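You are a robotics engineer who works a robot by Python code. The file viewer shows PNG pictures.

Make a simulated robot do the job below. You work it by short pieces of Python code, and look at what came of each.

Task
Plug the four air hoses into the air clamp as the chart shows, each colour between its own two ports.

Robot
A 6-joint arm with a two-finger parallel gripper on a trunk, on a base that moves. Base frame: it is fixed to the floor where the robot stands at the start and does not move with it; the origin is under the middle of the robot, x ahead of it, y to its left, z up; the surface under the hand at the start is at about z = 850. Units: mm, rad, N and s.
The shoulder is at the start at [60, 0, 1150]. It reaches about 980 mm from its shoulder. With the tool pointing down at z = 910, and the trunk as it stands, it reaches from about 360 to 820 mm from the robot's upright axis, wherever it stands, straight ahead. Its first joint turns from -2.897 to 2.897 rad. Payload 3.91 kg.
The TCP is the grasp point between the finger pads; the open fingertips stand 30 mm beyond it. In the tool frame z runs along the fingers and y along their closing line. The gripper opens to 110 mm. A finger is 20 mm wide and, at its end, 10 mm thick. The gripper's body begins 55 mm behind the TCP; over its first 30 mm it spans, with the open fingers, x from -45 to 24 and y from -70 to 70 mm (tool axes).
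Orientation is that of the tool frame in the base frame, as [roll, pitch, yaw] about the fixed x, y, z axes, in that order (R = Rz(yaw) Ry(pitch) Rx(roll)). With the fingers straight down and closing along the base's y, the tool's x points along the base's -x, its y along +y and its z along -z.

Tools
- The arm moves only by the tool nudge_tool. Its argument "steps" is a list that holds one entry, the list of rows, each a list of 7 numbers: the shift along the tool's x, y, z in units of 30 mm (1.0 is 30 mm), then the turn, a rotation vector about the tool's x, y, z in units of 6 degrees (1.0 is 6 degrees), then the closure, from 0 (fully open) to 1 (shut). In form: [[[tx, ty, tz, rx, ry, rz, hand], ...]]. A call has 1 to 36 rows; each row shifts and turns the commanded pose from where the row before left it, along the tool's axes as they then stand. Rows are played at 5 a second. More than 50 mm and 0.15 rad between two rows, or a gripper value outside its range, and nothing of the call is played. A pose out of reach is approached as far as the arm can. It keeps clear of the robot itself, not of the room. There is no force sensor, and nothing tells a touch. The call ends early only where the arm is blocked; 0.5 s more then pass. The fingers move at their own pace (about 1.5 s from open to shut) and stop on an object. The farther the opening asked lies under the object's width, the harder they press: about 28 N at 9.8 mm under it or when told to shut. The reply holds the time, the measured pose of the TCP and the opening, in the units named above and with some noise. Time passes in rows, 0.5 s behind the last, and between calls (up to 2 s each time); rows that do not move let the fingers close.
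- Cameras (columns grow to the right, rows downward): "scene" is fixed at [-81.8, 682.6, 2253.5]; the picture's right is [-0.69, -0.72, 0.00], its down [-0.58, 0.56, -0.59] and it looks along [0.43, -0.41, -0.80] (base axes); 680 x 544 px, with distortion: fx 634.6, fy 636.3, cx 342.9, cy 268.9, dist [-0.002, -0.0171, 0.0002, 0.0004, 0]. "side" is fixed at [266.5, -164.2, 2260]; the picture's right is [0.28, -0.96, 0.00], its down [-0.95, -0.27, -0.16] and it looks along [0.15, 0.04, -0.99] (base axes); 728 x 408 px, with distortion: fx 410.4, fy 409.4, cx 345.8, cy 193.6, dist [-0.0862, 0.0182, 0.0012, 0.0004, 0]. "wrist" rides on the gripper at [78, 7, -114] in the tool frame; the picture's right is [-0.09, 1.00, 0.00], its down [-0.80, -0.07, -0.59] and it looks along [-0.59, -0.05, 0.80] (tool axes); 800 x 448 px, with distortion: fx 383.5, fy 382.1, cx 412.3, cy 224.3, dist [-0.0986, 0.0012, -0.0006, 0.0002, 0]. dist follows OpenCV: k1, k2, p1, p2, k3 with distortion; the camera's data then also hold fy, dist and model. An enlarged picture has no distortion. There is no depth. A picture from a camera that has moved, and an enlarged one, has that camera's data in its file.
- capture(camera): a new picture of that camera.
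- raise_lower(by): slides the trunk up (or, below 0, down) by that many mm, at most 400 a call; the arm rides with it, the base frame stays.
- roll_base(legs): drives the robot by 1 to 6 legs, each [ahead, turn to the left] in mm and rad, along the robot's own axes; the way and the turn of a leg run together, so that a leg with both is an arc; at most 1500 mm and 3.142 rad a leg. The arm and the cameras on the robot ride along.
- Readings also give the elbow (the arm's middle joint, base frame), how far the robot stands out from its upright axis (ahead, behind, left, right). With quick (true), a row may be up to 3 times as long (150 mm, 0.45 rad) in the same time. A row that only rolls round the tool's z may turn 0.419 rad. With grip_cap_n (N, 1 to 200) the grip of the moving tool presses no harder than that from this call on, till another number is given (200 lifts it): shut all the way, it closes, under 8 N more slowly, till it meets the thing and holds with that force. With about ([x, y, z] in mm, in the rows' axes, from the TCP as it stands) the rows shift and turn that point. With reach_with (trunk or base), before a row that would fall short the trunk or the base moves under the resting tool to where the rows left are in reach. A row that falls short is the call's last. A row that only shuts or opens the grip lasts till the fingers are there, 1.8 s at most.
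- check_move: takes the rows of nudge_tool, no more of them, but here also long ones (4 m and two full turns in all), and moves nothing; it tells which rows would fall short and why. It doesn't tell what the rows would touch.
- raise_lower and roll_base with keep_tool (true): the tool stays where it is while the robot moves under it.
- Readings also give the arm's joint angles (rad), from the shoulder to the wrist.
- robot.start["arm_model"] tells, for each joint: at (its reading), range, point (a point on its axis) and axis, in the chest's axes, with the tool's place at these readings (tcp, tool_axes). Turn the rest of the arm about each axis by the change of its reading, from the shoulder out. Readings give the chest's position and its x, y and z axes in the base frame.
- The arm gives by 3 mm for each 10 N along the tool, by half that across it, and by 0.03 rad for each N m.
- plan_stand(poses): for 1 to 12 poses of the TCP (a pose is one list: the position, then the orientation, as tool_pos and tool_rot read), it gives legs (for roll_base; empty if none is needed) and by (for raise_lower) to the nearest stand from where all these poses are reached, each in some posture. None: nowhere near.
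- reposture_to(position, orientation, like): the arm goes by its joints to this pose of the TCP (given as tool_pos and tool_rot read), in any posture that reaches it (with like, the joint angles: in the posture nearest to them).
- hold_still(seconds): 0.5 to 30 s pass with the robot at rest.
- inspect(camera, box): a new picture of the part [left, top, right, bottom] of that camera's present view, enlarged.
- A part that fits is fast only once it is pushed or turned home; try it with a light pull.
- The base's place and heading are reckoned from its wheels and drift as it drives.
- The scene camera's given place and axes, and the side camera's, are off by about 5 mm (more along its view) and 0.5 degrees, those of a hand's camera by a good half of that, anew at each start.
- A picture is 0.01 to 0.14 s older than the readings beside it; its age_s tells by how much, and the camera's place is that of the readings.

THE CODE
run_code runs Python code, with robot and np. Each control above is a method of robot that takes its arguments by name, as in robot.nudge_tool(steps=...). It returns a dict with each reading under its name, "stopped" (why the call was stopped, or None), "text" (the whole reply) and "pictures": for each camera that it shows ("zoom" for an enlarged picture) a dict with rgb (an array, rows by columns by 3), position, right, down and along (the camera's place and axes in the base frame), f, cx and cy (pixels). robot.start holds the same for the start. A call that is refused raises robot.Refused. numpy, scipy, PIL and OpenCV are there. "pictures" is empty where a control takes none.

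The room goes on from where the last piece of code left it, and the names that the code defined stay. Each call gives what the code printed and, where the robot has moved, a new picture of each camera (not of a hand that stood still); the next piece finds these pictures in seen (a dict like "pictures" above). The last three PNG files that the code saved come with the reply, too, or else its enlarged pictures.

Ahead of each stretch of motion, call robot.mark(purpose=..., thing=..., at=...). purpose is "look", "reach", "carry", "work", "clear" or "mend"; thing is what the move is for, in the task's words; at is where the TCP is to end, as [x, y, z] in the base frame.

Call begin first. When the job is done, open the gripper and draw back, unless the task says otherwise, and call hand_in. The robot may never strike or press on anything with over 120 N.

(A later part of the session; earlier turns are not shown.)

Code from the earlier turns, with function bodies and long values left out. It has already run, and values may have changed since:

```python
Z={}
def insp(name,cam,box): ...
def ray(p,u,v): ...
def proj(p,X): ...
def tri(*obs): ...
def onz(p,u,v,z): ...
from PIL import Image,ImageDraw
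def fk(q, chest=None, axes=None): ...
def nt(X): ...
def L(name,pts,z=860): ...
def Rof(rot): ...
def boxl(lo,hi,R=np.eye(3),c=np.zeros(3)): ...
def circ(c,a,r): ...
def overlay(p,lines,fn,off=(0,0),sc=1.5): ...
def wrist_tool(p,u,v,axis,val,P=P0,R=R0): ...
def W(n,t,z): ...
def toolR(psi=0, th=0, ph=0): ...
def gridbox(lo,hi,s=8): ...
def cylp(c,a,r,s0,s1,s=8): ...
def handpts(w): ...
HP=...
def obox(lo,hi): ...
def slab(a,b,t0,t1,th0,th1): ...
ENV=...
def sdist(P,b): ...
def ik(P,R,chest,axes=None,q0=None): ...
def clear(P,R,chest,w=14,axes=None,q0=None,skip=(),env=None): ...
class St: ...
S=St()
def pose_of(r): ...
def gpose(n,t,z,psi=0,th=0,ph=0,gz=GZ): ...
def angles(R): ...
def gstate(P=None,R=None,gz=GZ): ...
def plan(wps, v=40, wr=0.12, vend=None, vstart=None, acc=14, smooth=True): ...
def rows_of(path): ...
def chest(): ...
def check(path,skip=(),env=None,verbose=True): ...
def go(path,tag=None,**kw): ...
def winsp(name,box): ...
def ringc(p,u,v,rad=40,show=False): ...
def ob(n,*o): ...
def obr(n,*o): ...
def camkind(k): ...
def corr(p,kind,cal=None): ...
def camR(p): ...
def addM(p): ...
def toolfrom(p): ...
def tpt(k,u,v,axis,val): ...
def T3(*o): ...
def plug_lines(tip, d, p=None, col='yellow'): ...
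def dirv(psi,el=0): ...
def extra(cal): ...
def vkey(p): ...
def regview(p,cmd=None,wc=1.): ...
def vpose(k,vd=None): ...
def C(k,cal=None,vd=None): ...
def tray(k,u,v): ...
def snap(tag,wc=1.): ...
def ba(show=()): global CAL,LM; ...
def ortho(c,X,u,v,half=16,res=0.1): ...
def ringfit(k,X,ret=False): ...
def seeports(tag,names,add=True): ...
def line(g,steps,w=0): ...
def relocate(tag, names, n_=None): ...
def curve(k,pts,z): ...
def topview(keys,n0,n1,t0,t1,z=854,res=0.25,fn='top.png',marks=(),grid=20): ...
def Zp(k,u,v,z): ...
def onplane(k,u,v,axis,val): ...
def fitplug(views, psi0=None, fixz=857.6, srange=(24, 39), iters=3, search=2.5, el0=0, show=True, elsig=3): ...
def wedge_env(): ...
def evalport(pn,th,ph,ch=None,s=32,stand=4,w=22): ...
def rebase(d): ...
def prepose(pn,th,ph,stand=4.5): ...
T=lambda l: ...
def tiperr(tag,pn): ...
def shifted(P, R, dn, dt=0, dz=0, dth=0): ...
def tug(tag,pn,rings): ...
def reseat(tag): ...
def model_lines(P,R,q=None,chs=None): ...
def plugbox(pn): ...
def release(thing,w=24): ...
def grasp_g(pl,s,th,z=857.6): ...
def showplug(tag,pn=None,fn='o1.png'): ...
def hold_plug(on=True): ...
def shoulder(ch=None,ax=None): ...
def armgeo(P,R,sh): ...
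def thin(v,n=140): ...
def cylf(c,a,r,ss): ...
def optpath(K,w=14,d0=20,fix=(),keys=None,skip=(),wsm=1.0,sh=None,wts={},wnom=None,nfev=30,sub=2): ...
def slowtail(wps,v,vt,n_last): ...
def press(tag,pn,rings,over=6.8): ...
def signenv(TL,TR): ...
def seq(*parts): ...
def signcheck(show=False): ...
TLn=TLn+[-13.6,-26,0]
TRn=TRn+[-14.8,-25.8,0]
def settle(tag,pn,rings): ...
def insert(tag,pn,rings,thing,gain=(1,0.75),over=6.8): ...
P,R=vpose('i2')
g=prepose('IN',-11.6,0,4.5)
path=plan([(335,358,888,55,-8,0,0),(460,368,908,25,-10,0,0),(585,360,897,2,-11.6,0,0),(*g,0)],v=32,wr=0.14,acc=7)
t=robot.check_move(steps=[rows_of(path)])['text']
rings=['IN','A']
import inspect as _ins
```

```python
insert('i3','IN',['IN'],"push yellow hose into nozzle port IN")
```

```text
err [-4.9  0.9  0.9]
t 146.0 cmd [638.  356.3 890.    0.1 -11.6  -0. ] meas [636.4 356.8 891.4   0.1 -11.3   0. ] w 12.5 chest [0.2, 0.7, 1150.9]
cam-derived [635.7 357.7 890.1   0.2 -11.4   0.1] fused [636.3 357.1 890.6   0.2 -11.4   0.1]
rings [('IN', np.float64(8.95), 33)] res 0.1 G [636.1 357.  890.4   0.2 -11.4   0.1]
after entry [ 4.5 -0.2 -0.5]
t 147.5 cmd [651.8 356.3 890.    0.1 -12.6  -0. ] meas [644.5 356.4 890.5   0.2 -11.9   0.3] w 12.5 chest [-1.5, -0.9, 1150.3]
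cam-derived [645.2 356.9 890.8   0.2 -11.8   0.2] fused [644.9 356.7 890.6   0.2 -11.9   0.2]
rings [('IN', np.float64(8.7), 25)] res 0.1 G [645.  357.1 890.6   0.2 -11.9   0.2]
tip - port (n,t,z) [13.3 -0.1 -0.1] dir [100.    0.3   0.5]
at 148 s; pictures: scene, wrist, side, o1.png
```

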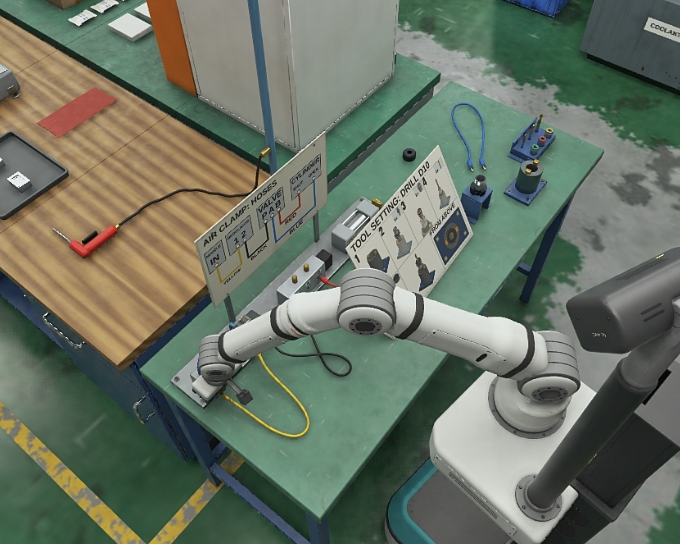

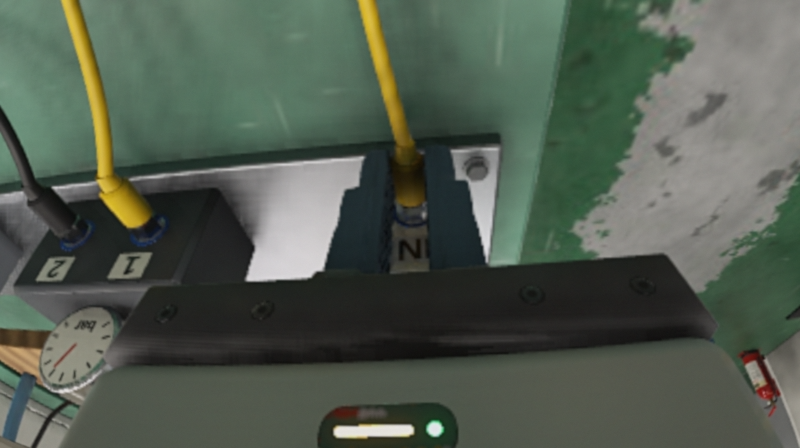

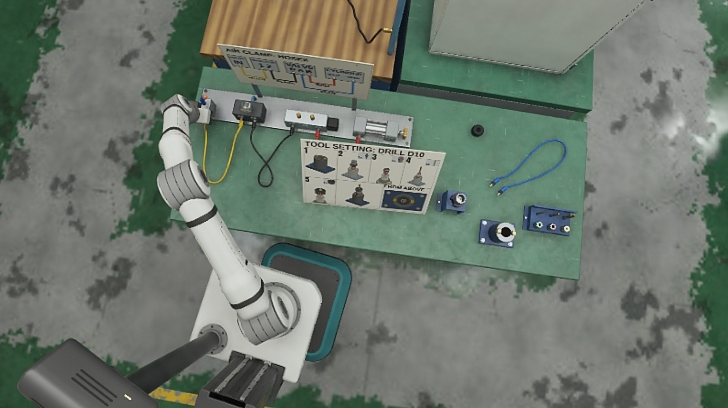

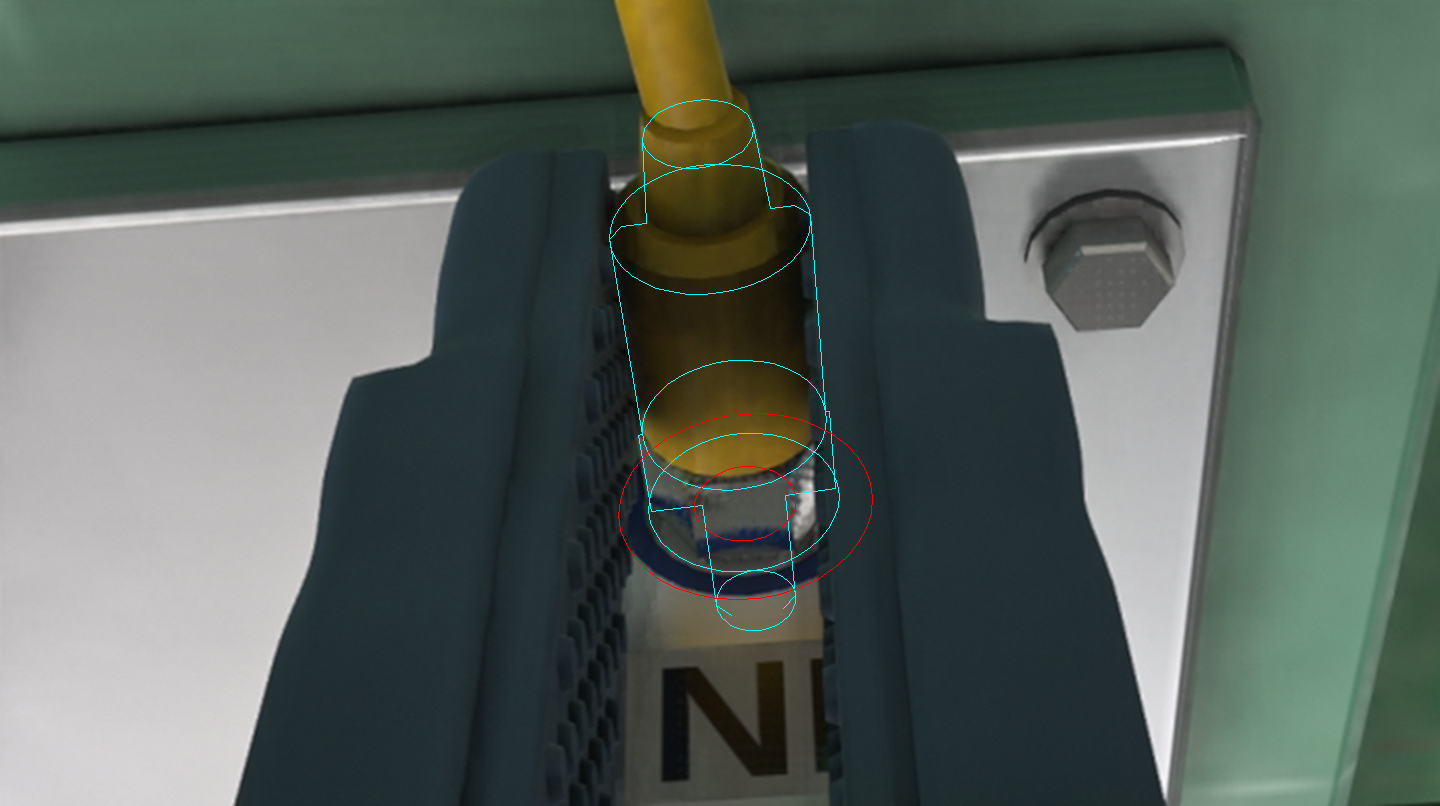

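```python
reseat('i3h'); tug('i3','IN',['IN'])
```

```text
reseat [-0.   0.8  0.7]
t 148.4 cmd [641.7 357.1 890.6   0.1 -11.1  -0. ] meas [644.6 356.6 890.7  -0.  -11.5  -0.1] w 12.5 chest [1.7, 0.2, 1150.1]
cam-derived [644.5 356.5 889.8   0.  -11.4  -0. ] fused [644.5 356.6 890.2  -0.  -11.4  -0.1]
rings [('IN', np.float64(8.66), 25)] res 0.2 G [645.  357.3 890.7   0.  -11.4  -0.1]
tip - port (n,t,z) [13.4 -0.  -0.2] dir [100.    0.   -0.2]
at 148 s; pictures: scene, wrist, side, o1.png
```

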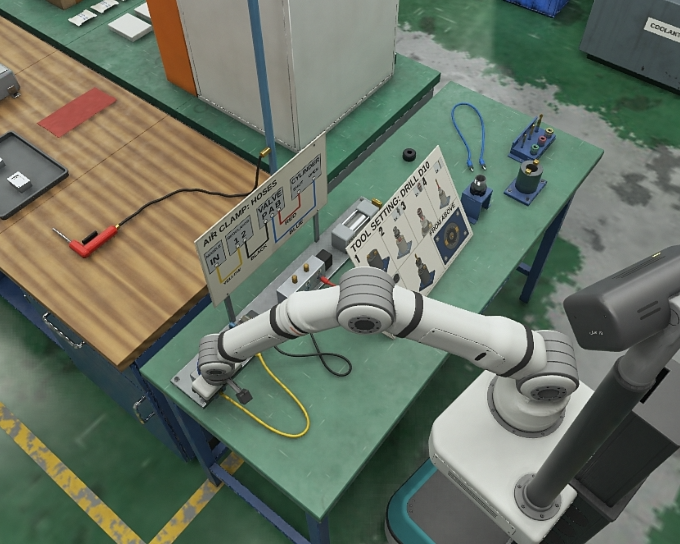

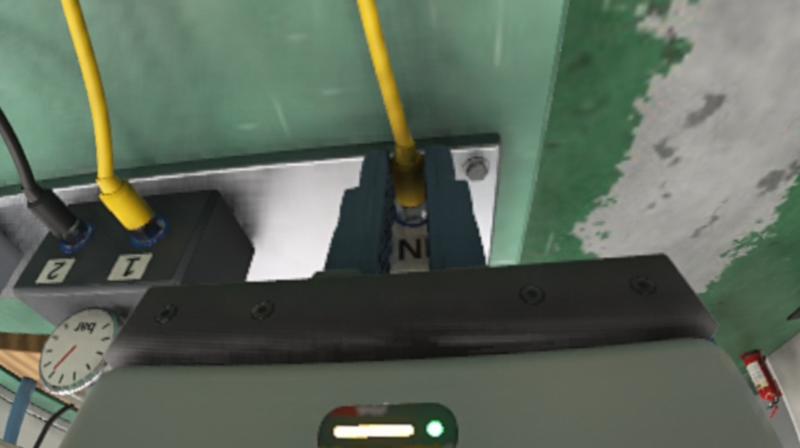

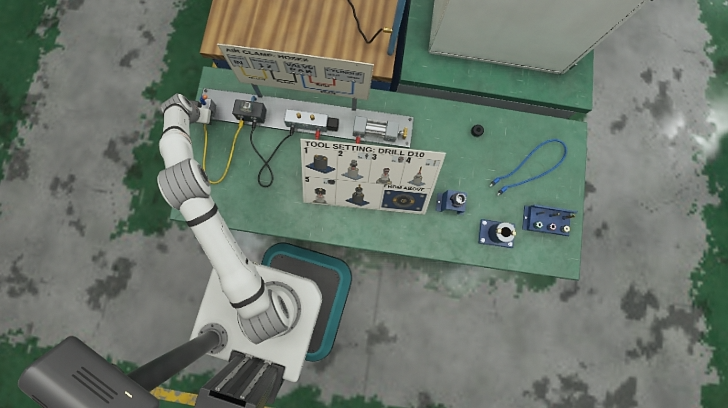

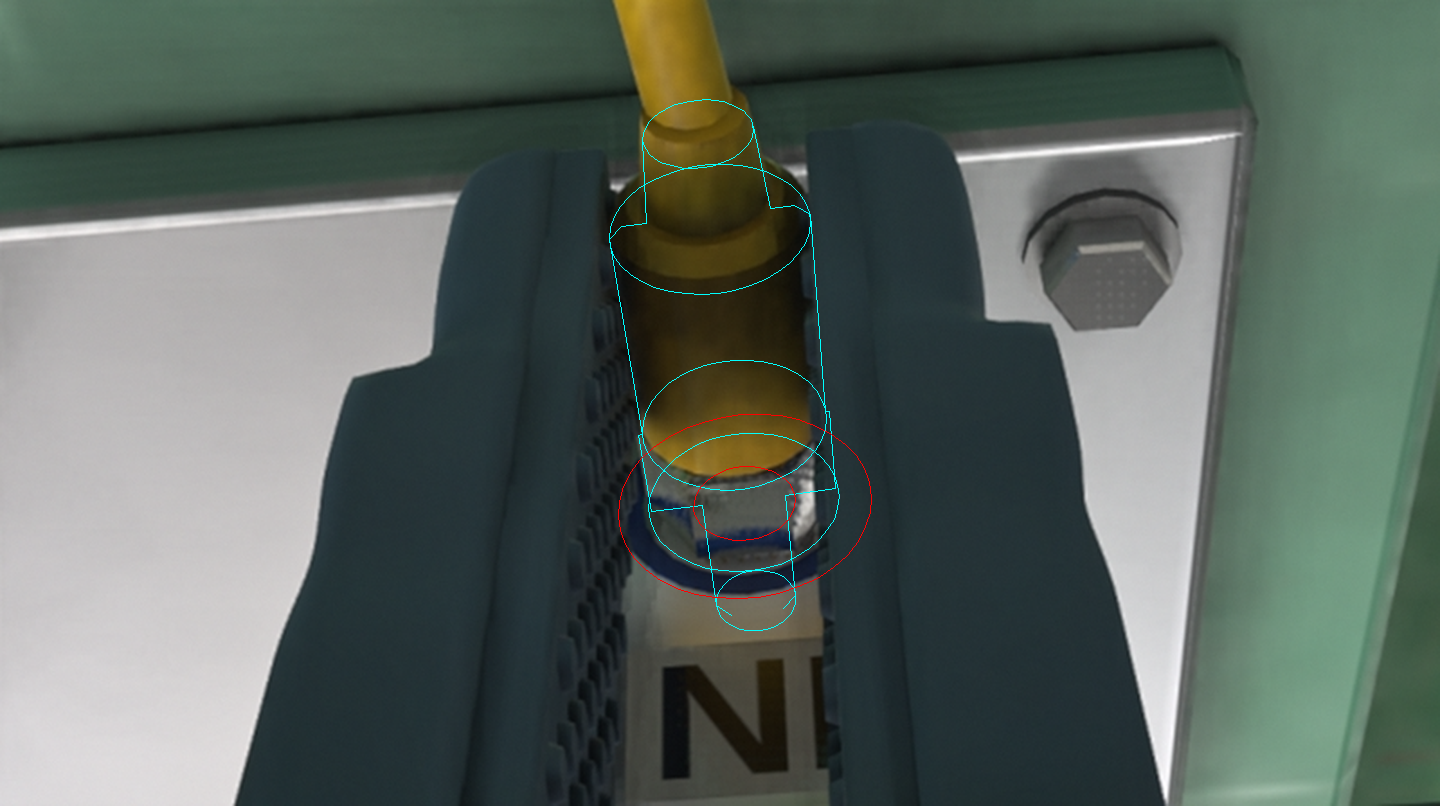

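```python
a=insp('k1','scene',[270,140,480,340]);b=insp('k2','side',[230,90,470,230]);c=insp('k3','side',[420,110,600,270])
Image.fromarray(a['rgb']).save('a.png');Image.fromarray(b['rgb']).save('b.png');Image.fromarray(c['rgb']).save('c.png')
print(a['rgb'].shape,b['rgb'].shape); print(S.last['text']); print(robot.start['text'][:3000])
```

```text
(545, 680, 3) (409, 728, 3)
time_s: 148.4
tool_pos: [583.6, 442.0, 916.2]
tool_rot: [3.139, 0.2, -3.003]
width: 12.5
joint angles: [-0.735, 0.979, 0.0, 1.337, -0.182, 0.667, 0.73]
elbow: [323.5, 235.7, 1344.3]
joints allow a turn about the tool's z of: [2.269, -3.665]
trunk travel left (down, up): [-575.0, 35.0]
robot x, y, heading: [1.3, -1.6, -0.005]
stands out: [619.0, 260.0, 500.0, 263.0]
chest position: [1.7, 0.2, 1150.1]
chest axes: [[1.0, 0.0001, -0.0014], [-0.0001, 1.0, -0.0001], [0.0014, 0.0001, 1.0]]
time_s: 0.0
tool_pos: [365.5, -224.0, 1245.2]
tool_rot: [-3.141, 0.0, -3.14]
width: 109.7
joint angles: [0.634, -0.04, 0.0, 1.988, 0.0, 1.194, -0.634]
elbow: [76.1, -13.1, 1550.6]
trunk travel left (down, up): [-575.0, 35.0]
robot x, y, heading: [1.2, -1.6, -0.005]
stands out: [420.0, 260.0, 263.0, 295.0]
chest position: [0.6, 0.6, 1148.4]
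chest axes: [[1.0, 0.0, 0.0], [0.0, 1.0, 0.0], [0.0, 0.0, 1.0]]
at 148 s; pictures: a.png, b.png, c.png
```

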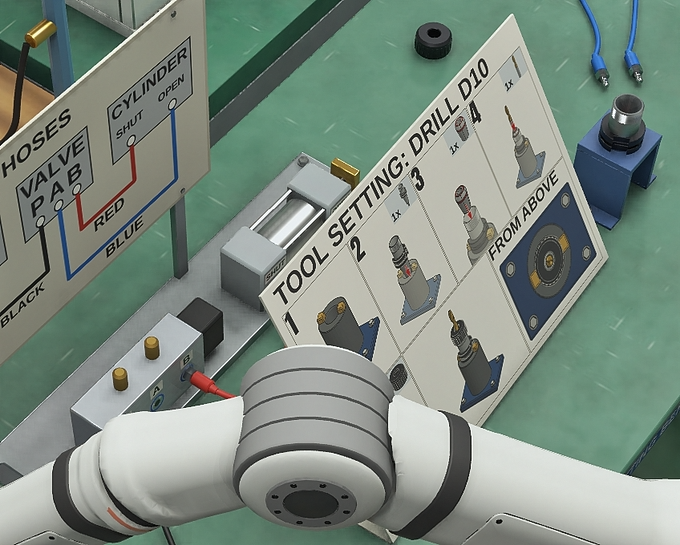

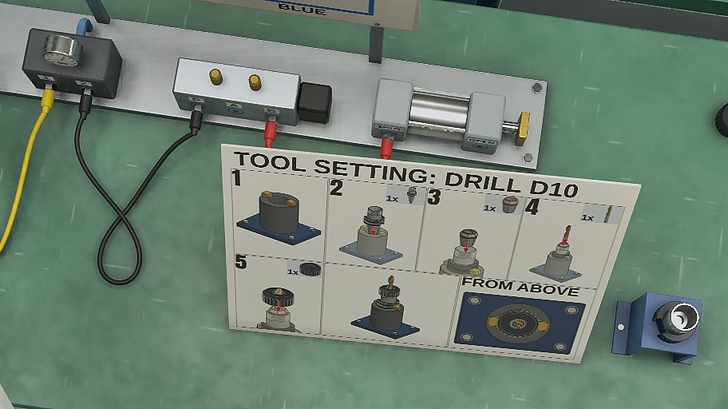

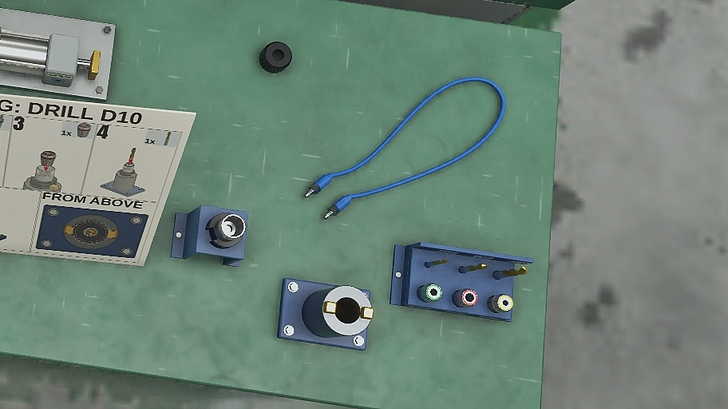

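```python
print([k for k in Z if isinstance(Z[k],dict) and 'rgb' in Z[k] and Z[k]['rgb'].shape[1]==800 and Z[k].get('f',0)<400])
for k,v in ENV.items():print(k,np.round(v[0]),np.round(v[1]))
print(TLn,TRn)
print({k:(v.min(0).round(),v.max(0).round()) for k,v in HP.items()})
```

```text
['wrist0', 'a2', 'a3', 'b1', 'b2', 'b3', 'b4', 'b5', 'c1', 'c2', 'c3', 'c4', 'c5', 'c6', 'c7', 'c8', 'd1', 'd2', 'd3', 'e1', 'e2', 'e3', 'e3i', 'e3h', 'e3p', 'f1', 'f2', 'f3', 'f3i', 'f3h', 'f3p', 'g1', 'g2', 'g3', 'g4', 'g5', 'g6', 'g6i', 'g6h', 'g6p', 'h1', 'h2', 'h3', 'h3i', 'h3h', 'h3p', 'i1', 'i2', 'i3', 'i3i', 'i3h', 'i3p']
sign [ 496. -233.  983.] [152. 211.   2.]
chart [ 762.   18. 1106.] [  4. 219. 125.]
valve [690.   3. 888.] [24. 73. 38.]
btn1 [694.  25. 936.] [ 8.  8. 16.]
btn2 [694. -21. 936.] [ 8.  8. 16.]
reg [693. 204. 888.] [27. 52. 38.]
gauge [696. 204. 950.] [12. 22. 22.]
noz [688. 357. 889.] [22. 20. 39.]
spout [691. 344. 969.] [10. 22. 39.]
cyl [ 693. -238.  888.] [27. 78. 38.]
rail [711.  15. 856.] [ 57. 385.   6.]
table [ 573. -302.  825.] [287. 728.  25.]
holder [ 485. -530.  919.] [35. 40. 66.]
splate [ 515. -233.  852.] [ 96. 211.   2.]
plugP [648.  48. 892.] [18.  8.  8.]
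plug2 [648. 182. 892.] [18.  8.  8.]
solen [691. -91. 882.] [19. 21. 32.]
rib1 [ 535. -104.  948.] [108.   4.  30.]
rib2 [ 547. -359.  948.] [108.   4.  30.]
plugB [648. -42. 892.] [18.  8.  8.]
plugS [ 648. -183.  892.] [18.  8.  8.]
hoseR [ 611. -112.  880.] [21. 72. 20.]
plug1 [648. 227. 892.] [18.  8.  8.]
[ 559.8  -20.7 1115.3] [ 579.2 -439.5 1115.3]
{'body': (array([ -45.,  -56., -110.]), array([ 24.,  56., -55.])), 'cam': (array([  35.,   -7., -142.]), array([ 104.,   22., -106.])), 'flange': (array([ -37.,  -37., -175.]), array([  37.,   37., -106.])), 'plug': (array([-35.,  -7.,  14.]), array([16.,  7., 37.]))}
at 148 s; pictures: none, as the robot has not moved
```

```python
ks=['g4','g5','g6','g6p','h1','h3']
ims=[Z[k]['rgb'] for k in ks]
Image.fromarray(np.vstack([np.hstack(ims[0:2]),np.hstack(ims[2:4]),np.hstack(ims[4:6])])).save('a.png')
for k in ks:print(k,gstate(*vpose(k)))
print([k for k in Z if k.startswith('g')or k.startswith('h')])
```

```text
g4 [ 617.1 -107.8  914.9  -25.6   16.8   16. ]
g5 [ 626.  -180.9  894.2    0.3   14.9   17.2]
g6 [ 626.2 -181.4  893.6    0.3   14.9   17.2]
g6p [ 642.8 -183.   891.8    0.3   15.    17.1]
h1 [366.  339.2 857.8  92.  -10.   -0. ]
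h3 [630.3 226.7 892.8   0.  -13.8   0.1]
['g1', 'g1c', 'g2', 'g2c', 'g3', 'g4', 'g5', 'g5_SHUT', 'g5_OPEN', 'g5c', 'g6', 'g6_SHUT', 'g6_OPEN', 'g6c', 'g6i', 'g6i_SHUT', 'g6i_OPEN', 'g6h', 'g6h_SHUT', 'g6h_OPEN', 'g6hc', 'g6p', 'g6p_OPEN', 'g6pc', 'h1', 'h1c', 'h2', 'h2c', 'h3', 'h3_IN', 'h3_p1', 'h3_A', 'h3c', 'h3i', 'h3i_IN', 'h3i_A', 'h3h', 'h3h_IN', 'h3h_A', 'h3hc', 'h3p', 'h3p_IN', 'h3p_A', 'h3pc']
at 148 s; pictures: a.png
```

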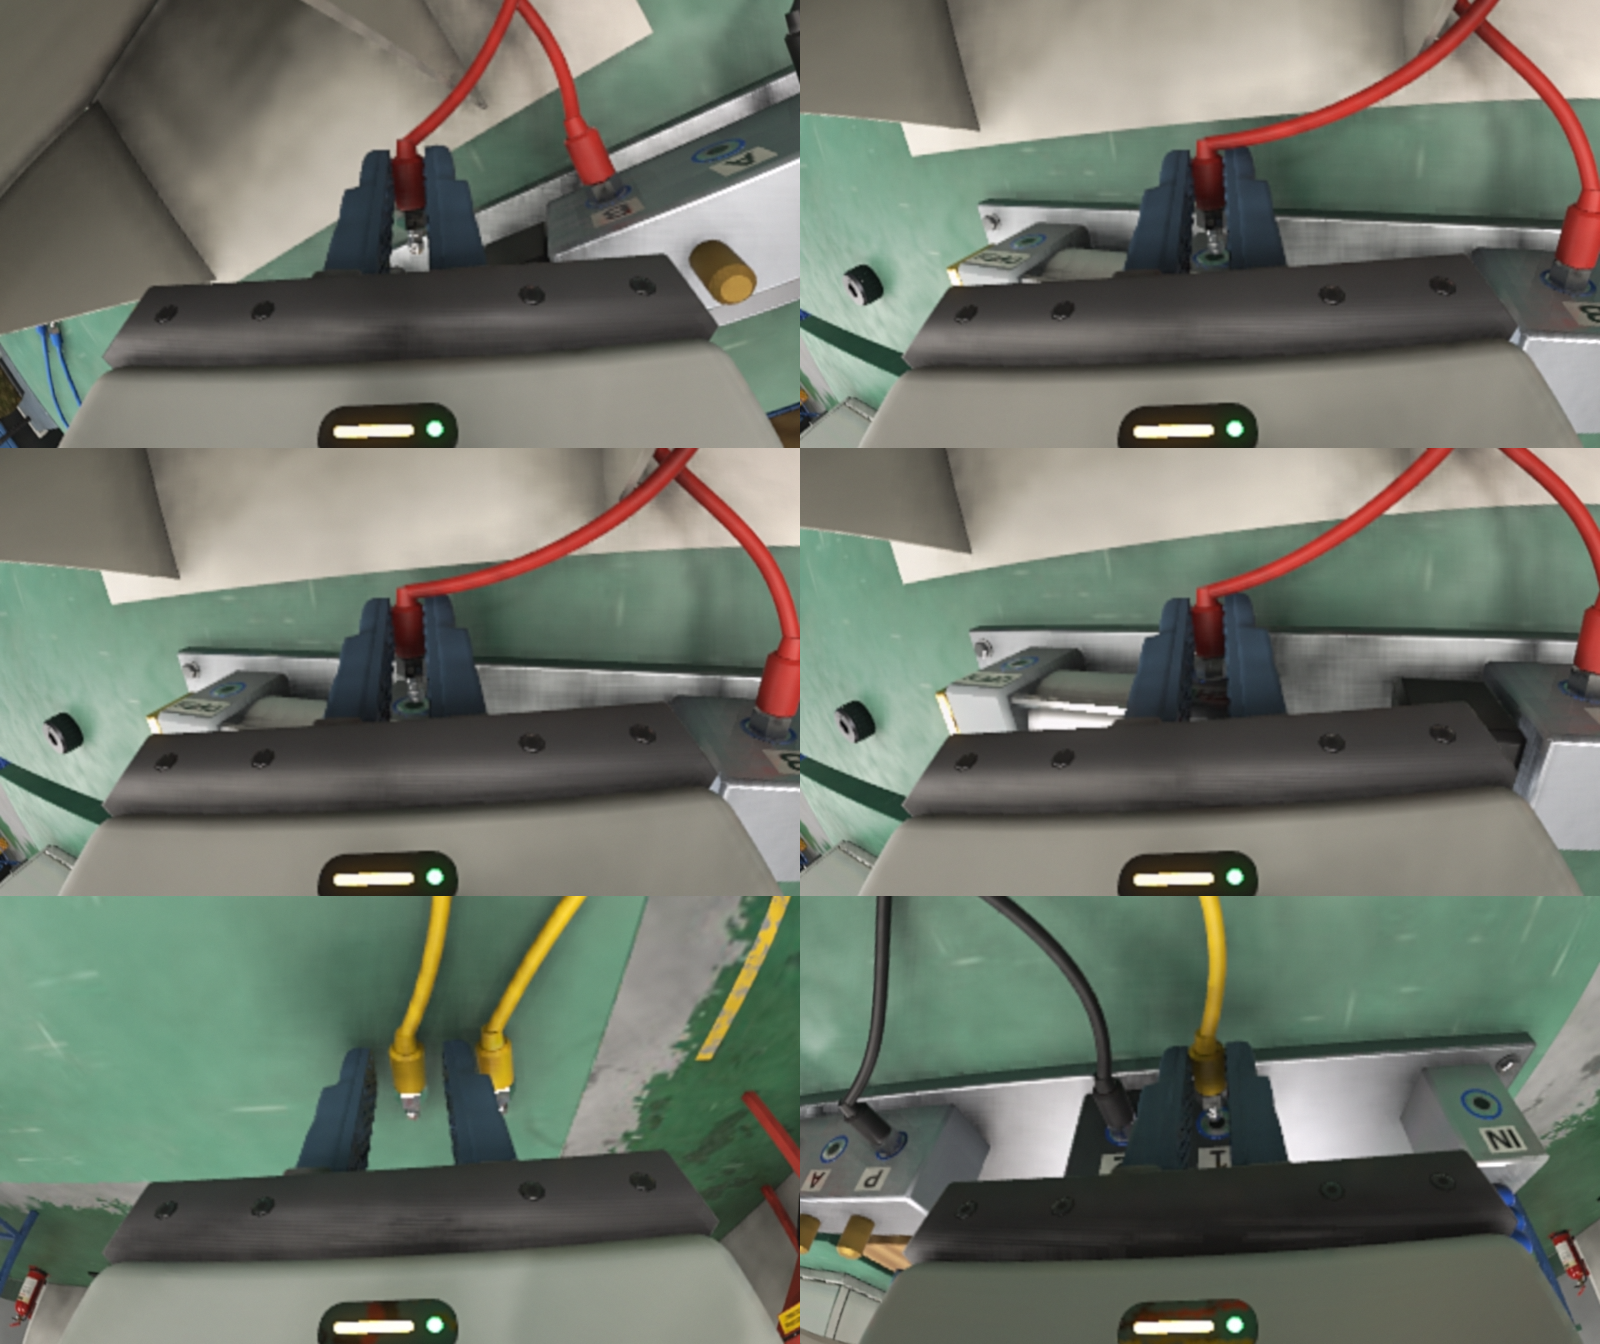

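```python
for k in ['a2','a3','b1','b2','b3','b4','b5','c1','c2','c3','c4','c5','c6','c7','c8','d1','d2','d3','e1','e2','e3','f1','f2','f3','g1','g2','g3','h1','h2','h3','i1','i2','i3']:
    try:print(k,gstate(*vpose(k)))
    except Exception as e:print(k,e)
print([k for k in Z if isinstance(Z[k],dict) and 'rgb' in Z[k] and camkind(k)!=2])
print(len(S.log))
L=[]
for i,(P,R,r) in enumerate(S.log):
    print(i,r['time_s'],gstate(P,R),r['width'],list(r['pictures']))
```

```text
a2 [589.4 258.7 897.9  46.5  -9.9  -0.1]
a3 [594.  264.6 856.6  46.5 -10.2  -0.1]
b1 [630.6 181.2 891.3   0.   -9.9  -0.1]
b2 [642.6 182.  892.1   0.1  -9.1  -0. ]
b3 [646.9 182.1 891.9   0.2  -9.8   0.2]
b4 [647.1 182.1 891.8   0.3 -10.    0.1]
b5 [647.  182.2 891.9   0.2  -9.9   0.1]
c1 [464.2  92.  884.1  21.   -0.   -0.1]
c2 [466.2  92.1 858.1  21.1  -0.1  -0.2]
c3 [392.1 -25.4 861.8   5.   -0.   -0. ]
c4 [ 367.5 -136.4  869.1   -0.    -0.1    0.1]
c5 [ 318.8 -160.7  871.3  -13.9    8.1    0.2]
c6 [ 392.7   34.5 1080.   -30.1    0.1    0. ]
c7 [ 609.   267.9 1097.7  -90.1    0.     0.1]
c8 [376.3 267.1 858.7 -90.1   0.    0. ]
d1 [ 366.1   41.7  854.8 -156.9    0.1    0.2]
d2 [540.6  93.8 992.    0.   -0.   -0. ]
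d3 [464.4  82.6 862.1  -0.   -0.   -0.1]
e1 [531.   91.2 911.7   3.9   0.   -0.1]
e2 [ 594.3   96.8  856.6 -106.4   -0.1    0.1]
e3 [627.7  48.2 890.8   0.2  -0.    0.1]
f1 [562.4 245.3 858.3  31.7  15.1   0.1]
f2 [562.2 246.1 858.4  31.7  15.1   0.1]
f3 [625.5 -43.  894.1   0.2  14.9  -0.1]
g1 [606.5 206.9 857.6 100.6  15.2  -0. ]
g2 [605.7 206.3 857.3 100.6  15.2  -0. ]
g3 [617.1 -13.9 940.  -25.   15.7  13.2]
h1 [366.  339.2 857.8  92.  -10.   -0. ]
h2 [366.1 339.2 857.5  92.  -10.   -0.1]
h3 [630.3 226.7 892.8   0.  -13.8   0.1]
i1 [312.3 351.6 857.   60.1  -8.   -0. ]
i2 [312.3 351.5 857.1  60.1  -8.    0. ]
i3 [626.7 358.  892.1   0.3 -11.5  -0.1]
['s_left', 's_mid', 's_hoses', 'd_left', 'd_right', 'd_hoses', 'scene0', 'side0', 's_blue', 'd_blue', 's_sign', 's_cross', 'd_cross', 's_strut', 's_hand', 'd_hand', 's_body', 's_hand2', 's_chart', 'd_sign', 's_signR', 'd_chart', 's_k', 's_g', 's_w', 'd_w', 's_sign2', 'd_sign2', 's_w2', 's_sign3', 'd_sign3', 's_w3', 's_w4', 'side5', 's_h', 'd_h', 'd_k', 'sc_a', 'sc_b', 'sc_c', 'sc_tmp', 's_k2', 'n1', 'n2', 'k1', 'k2', 'k3']
61
0 3.9 [ 500.  170. 1070.   34.  -10.   -0.] 55.1 []
1 6.1 [589.5 258.5 898.3  46.6 -10.   -0. ] 32.7 []
2 8.2 [593.7 265.2 857.3  46.6 -10.   -0. ] 12.9 []
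3 10.4 [629.4 181.9 891.9   0.1 -10.   -0. ] 12.5 []
4 12.3 [647.4 182.9 892.    0.1 -10.   -0. ] 12.5 []
5 13.5 [651.9 182.9 892.    0.1 -10.7  -0. ] 12.5 []
6 14.9 [654.4 182.9 892.    0.1 -11.   -0. ] 12.5 []
7 15.8 [643.5 182.9 892.    0.1  -9.5  -0. ] 12.5 []
8 16.6 [647.  182.4 892.    0.1 -10.   -0. ] 23.6 []
9 19.0 [464.5  92.5 886.   21.    0.   -0. ] 15.4 []
10 20.1 [465.8  92.3 857.8  21.    0.   -0. ] 15.3 []
11 21.0 [465.8  92.3 856.5  21.    0.   -0. ] 6.6 []
12 23.4 [392. -25. 862.   5.   0.  -0.] 6.0 []
13 25.5 [ 368. -135.  870.   -0.    0.   -0.] 6.0 []
14 27.4 [ 318. -160.  872.  -14.    8.   -0.] 6.0 []
15 39.7 [ 392.   35. 1080.  -30.    0.   -0.] 5.3 []
16 48.0 [ 608.  268. 1098.  -90.    0.   -0.] 5.4 []
17 54.6 [375.7 268.  858.  -90.    0.   -0. ] 6.0 []
18 55.1 [375.7 268.  858.  -90.    0.   -0. ] 12.6 []
19 60.5 [ 366.    42.   854.6 -157.     0.    -0. ] 23.7 []
20 61.5 [ 366.    42.   854.6 -157.     0.    -0. ] 5.4 []
21 69.4 [540.  95. 992.  -0.   0.  -0.] 5.4 []
22 72.5 [464.  84. 862.  -0.   0.  -0.] 5.4 []
23 74.2 [464.  84. 862.  -0.   0.  -0.] 16.5 []
24 76.2 [530.  94. 912.   4.   0.  -0.] 29.4 []
25 80.0 [ 593.4   96.2  857.  -106.7    0.    -0. ] 29.4 []
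26 81.0 [ 593.4   96.2  857.  -106.7    0.    -0. ] 12.6 []
27 84.7 [628.1  47.5 891.3   0.1   0.   -0. ] 12.6 []
28 86.2 [641.   46.7 891.6   0.1   0.   -0. ] 12.6 []
29 87.4 [654.8  46.7 891.6   0.1  -1.   -0. ] 12.6 []
30 88.3 [643.5  47.3 892.6   0.1   0.5   0. ] 12.6 []
31 89.1 [646.8  47.3 892.6   0.1   0.   -0. ] 23.3 []
32 91.7 [562.6 245.4 857.6  31.5  15.   -0. ] 27.8 []
33 92.5 [562.6 245.4 857.6  31.5  15.   -0. ] 12.5 []
34 96.8 [625.1 -42.3 893.5   0.1  15.   -0. ] 12.5 []
35 98.2 [634.8 -42.2 892.6   0.1  15.   -0. ] 12.5 []
36 99.5 [648.6 -42.2 893.2   0.1  14.   -0. ] 12.5 []
37 100.4 [638.9 -42.3 893.6   0.1  15.5  -0. ] 12.5 []
38 101.0 [642.2 -42.3 893.6   0.1  15.   -0. ] 23.4 []
39 106.3 [605.8 207.  857.3 100.4  15.   -0. ] 28.1 []
40 107.1 [605.8 207.  857.3 100.4  15.   -0. ] 12.3 []
41 111.7 [616.6 -13.8 939.7 -25.   15.8  13.1] 12.3 []
42 113.8 [ 617.5 -107.4  914.2  -25.6   17.    16. ] 12.3 []
43 116.1 [ 625.7 -182.3  892.5    0.1   15.    17. ] 12.3 []
44 118.0 [ 635.1 -183.8  891.5    0.1   15.    17. ] 12.3 []
45 119.3 [ 648.9 -183.8  891.5    0.1   14.    17. ] 12.3 []
46 120.2 [ 639.8 -183.2  891.5    0.1   15.5   17. ] 12.3 []
47 121.0 [ 643.1 -183.2  891.5    0.1   15.    17. ] 23.3 []
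48 127.1 [365.2 339.3 857.4  91.9 -10.   -0. ] 27.7 []
49 128.1 [365.2 339.3 857.4  91.9 -10.   -0. ] 13.6 []
50 132.6 [630.6 227.2 892.    0.1 -13.8  -0. ] 13.6 []
51 133.8 [641.4 227.8 891.3   0.1 -13.8  -0. ] 13.6 []
52 135.1 [655.2 227.8 891.3   0.1 -14.8  -0. ] 13.6 []
53 136.0 [644.7 227.5 892.4   0.1 -13.3  -0. ] 13.6 []
54 136.8 [648.  227.5 892.4   0.1 -13.8  -0. ] 23.5 []
55 140.2 [313.1 351.9 857.2  60.1  -8.   -0. ] 29.5 []
56 140.9 [313.1 351.9 857.2  60.1  -8.   -0. ] 12.6 []
57 144.6 [627.1 357.2 890.9   0.1 -11.6  -0. ] 12.6 []
58 146.0 [638.  356.3 890.    0.1 -11.6  -0. ] 12.5 []
59 147.5 [651.8 356.3 890.    0.1 -12.6  -0. ] 12.5 []
60 148.4 [641.7 357.1 890.6   0.1 -11.1  -0. ] 12.5 []
at 148 s; pictures: none, as the robot has not moved
```

```python
insp('k4','scene',[360,80,570,240]);insp('k5','side',[400,105,600,265])
topview(['k5','k4'],300,880,-1020,-300,z=853.5,res=0.8,fn='a.png',grid=50)
insp('k6','side',[165,85,345,215]);insp('k7','scene',[170,290,380,460])
topview(['k6','k7'],280,720,-60,440,z=853.5,res=0.6,fn='b.png',grid=50)
import importlib
print([m for m in ['numba','mujoco','torch','jax','matplotlib'] if importlib.util.find_spec(m)])
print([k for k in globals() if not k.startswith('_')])
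```

```text
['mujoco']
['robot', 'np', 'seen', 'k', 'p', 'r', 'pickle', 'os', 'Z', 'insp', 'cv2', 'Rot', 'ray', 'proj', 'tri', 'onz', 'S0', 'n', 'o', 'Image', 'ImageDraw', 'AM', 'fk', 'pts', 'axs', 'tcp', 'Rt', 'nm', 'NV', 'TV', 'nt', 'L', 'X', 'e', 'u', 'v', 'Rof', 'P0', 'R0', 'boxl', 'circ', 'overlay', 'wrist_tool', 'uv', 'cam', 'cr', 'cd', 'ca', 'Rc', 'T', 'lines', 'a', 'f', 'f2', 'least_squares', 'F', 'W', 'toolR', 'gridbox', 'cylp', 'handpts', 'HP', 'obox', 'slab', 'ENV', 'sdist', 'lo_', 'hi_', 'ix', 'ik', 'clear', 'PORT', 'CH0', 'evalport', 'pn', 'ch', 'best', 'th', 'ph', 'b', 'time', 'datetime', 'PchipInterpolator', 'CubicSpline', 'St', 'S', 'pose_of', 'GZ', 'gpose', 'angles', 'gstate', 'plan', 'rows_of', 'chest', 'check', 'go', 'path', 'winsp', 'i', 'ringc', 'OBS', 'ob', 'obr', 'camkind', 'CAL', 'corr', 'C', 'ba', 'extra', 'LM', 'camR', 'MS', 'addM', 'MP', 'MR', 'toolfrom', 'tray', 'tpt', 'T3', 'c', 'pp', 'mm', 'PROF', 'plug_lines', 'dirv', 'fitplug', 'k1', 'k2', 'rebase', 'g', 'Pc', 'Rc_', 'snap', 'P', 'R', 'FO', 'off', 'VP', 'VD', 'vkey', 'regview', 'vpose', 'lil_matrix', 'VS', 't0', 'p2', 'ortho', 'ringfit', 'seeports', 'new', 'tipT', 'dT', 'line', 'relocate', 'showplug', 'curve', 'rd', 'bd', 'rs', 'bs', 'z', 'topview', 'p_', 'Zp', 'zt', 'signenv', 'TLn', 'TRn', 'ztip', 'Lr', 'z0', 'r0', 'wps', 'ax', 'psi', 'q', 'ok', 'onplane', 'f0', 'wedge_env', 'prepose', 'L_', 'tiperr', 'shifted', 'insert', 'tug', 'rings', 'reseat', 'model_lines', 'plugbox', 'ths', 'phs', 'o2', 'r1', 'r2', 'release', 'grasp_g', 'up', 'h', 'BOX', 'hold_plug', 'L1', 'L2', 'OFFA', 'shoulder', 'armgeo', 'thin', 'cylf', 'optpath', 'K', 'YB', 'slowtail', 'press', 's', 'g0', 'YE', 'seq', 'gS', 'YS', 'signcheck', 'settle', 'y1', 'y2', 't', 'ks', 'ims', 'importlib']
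at 148 s; pictures: a.png, b.png
```

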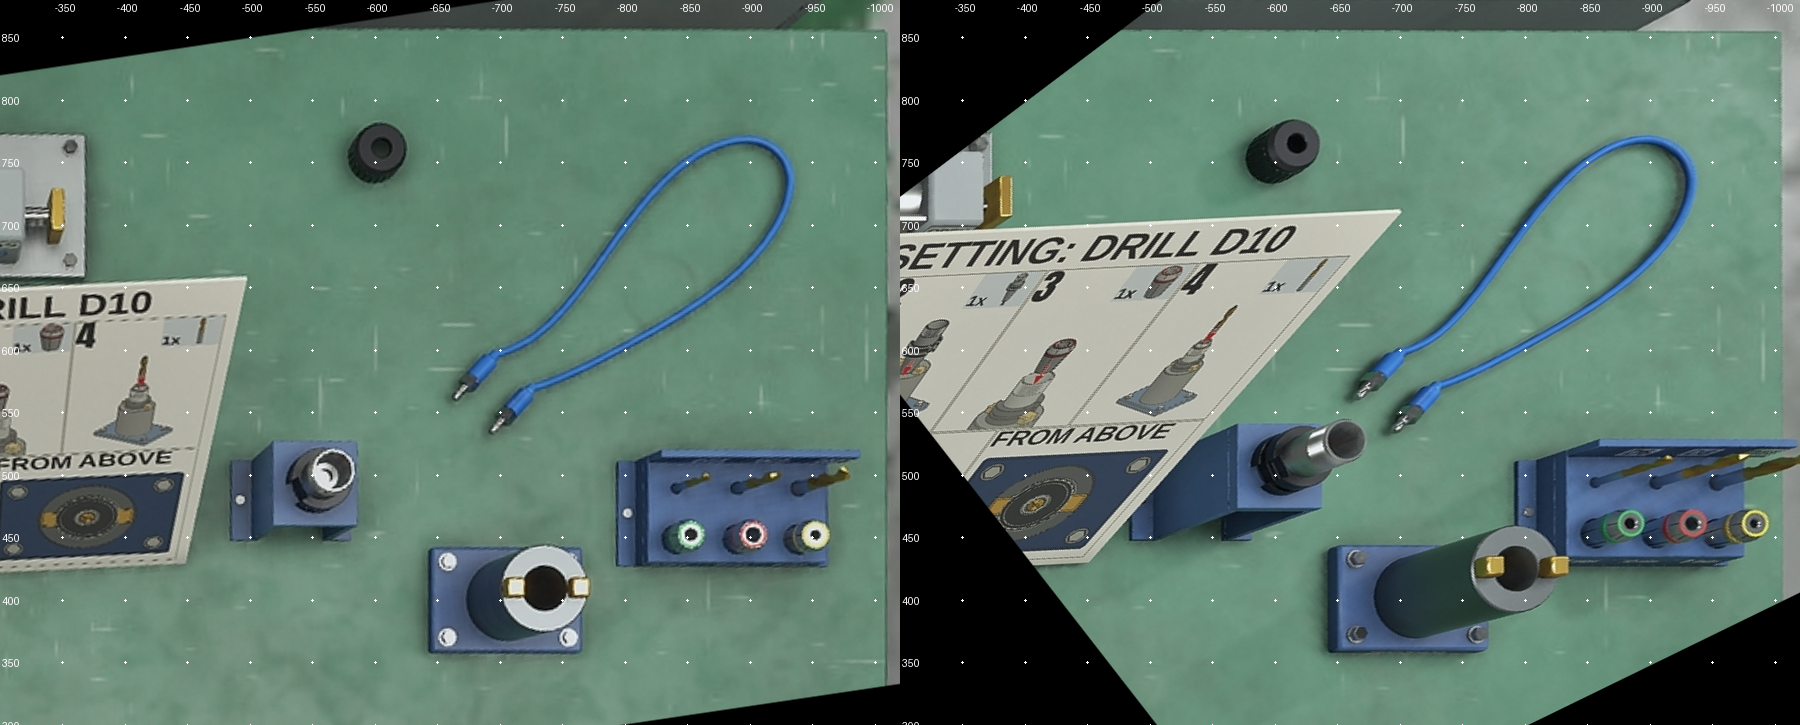

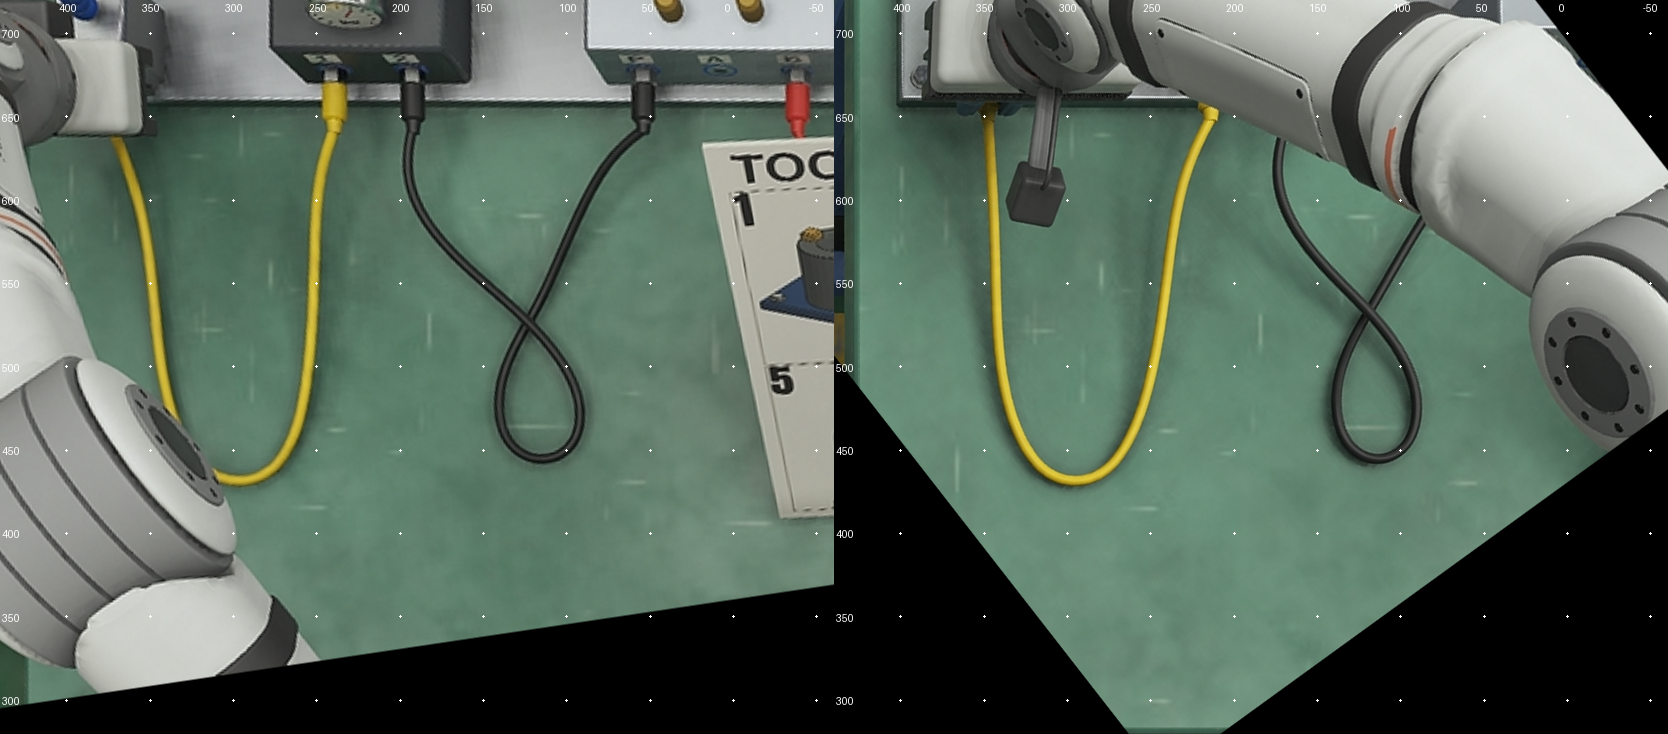

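```python
ks=['s_hoses','d_hoses','s_w','d_w','s_w2','s_w3','s_w4','s_h','d_h','s_k','d_k','s_k2','n1','n2','side5','s_g']
ims=[]
for k in ks:
    im=Image.fromarray(Z[k]['rgb']);im.thumbnail((440,330));b=Image.new('RGB',(440,330));b.paste(im);ImageDraw.Draw(b).text((3,3),k,fill='cyan');ims.append(np.array(b))
Image.fromarray(np.vstack([np.hstack(ims[i:i+4]) for i in range(0,16,4)])).save('a.png')
```

```text
at 148 s; pictures: a.png
```

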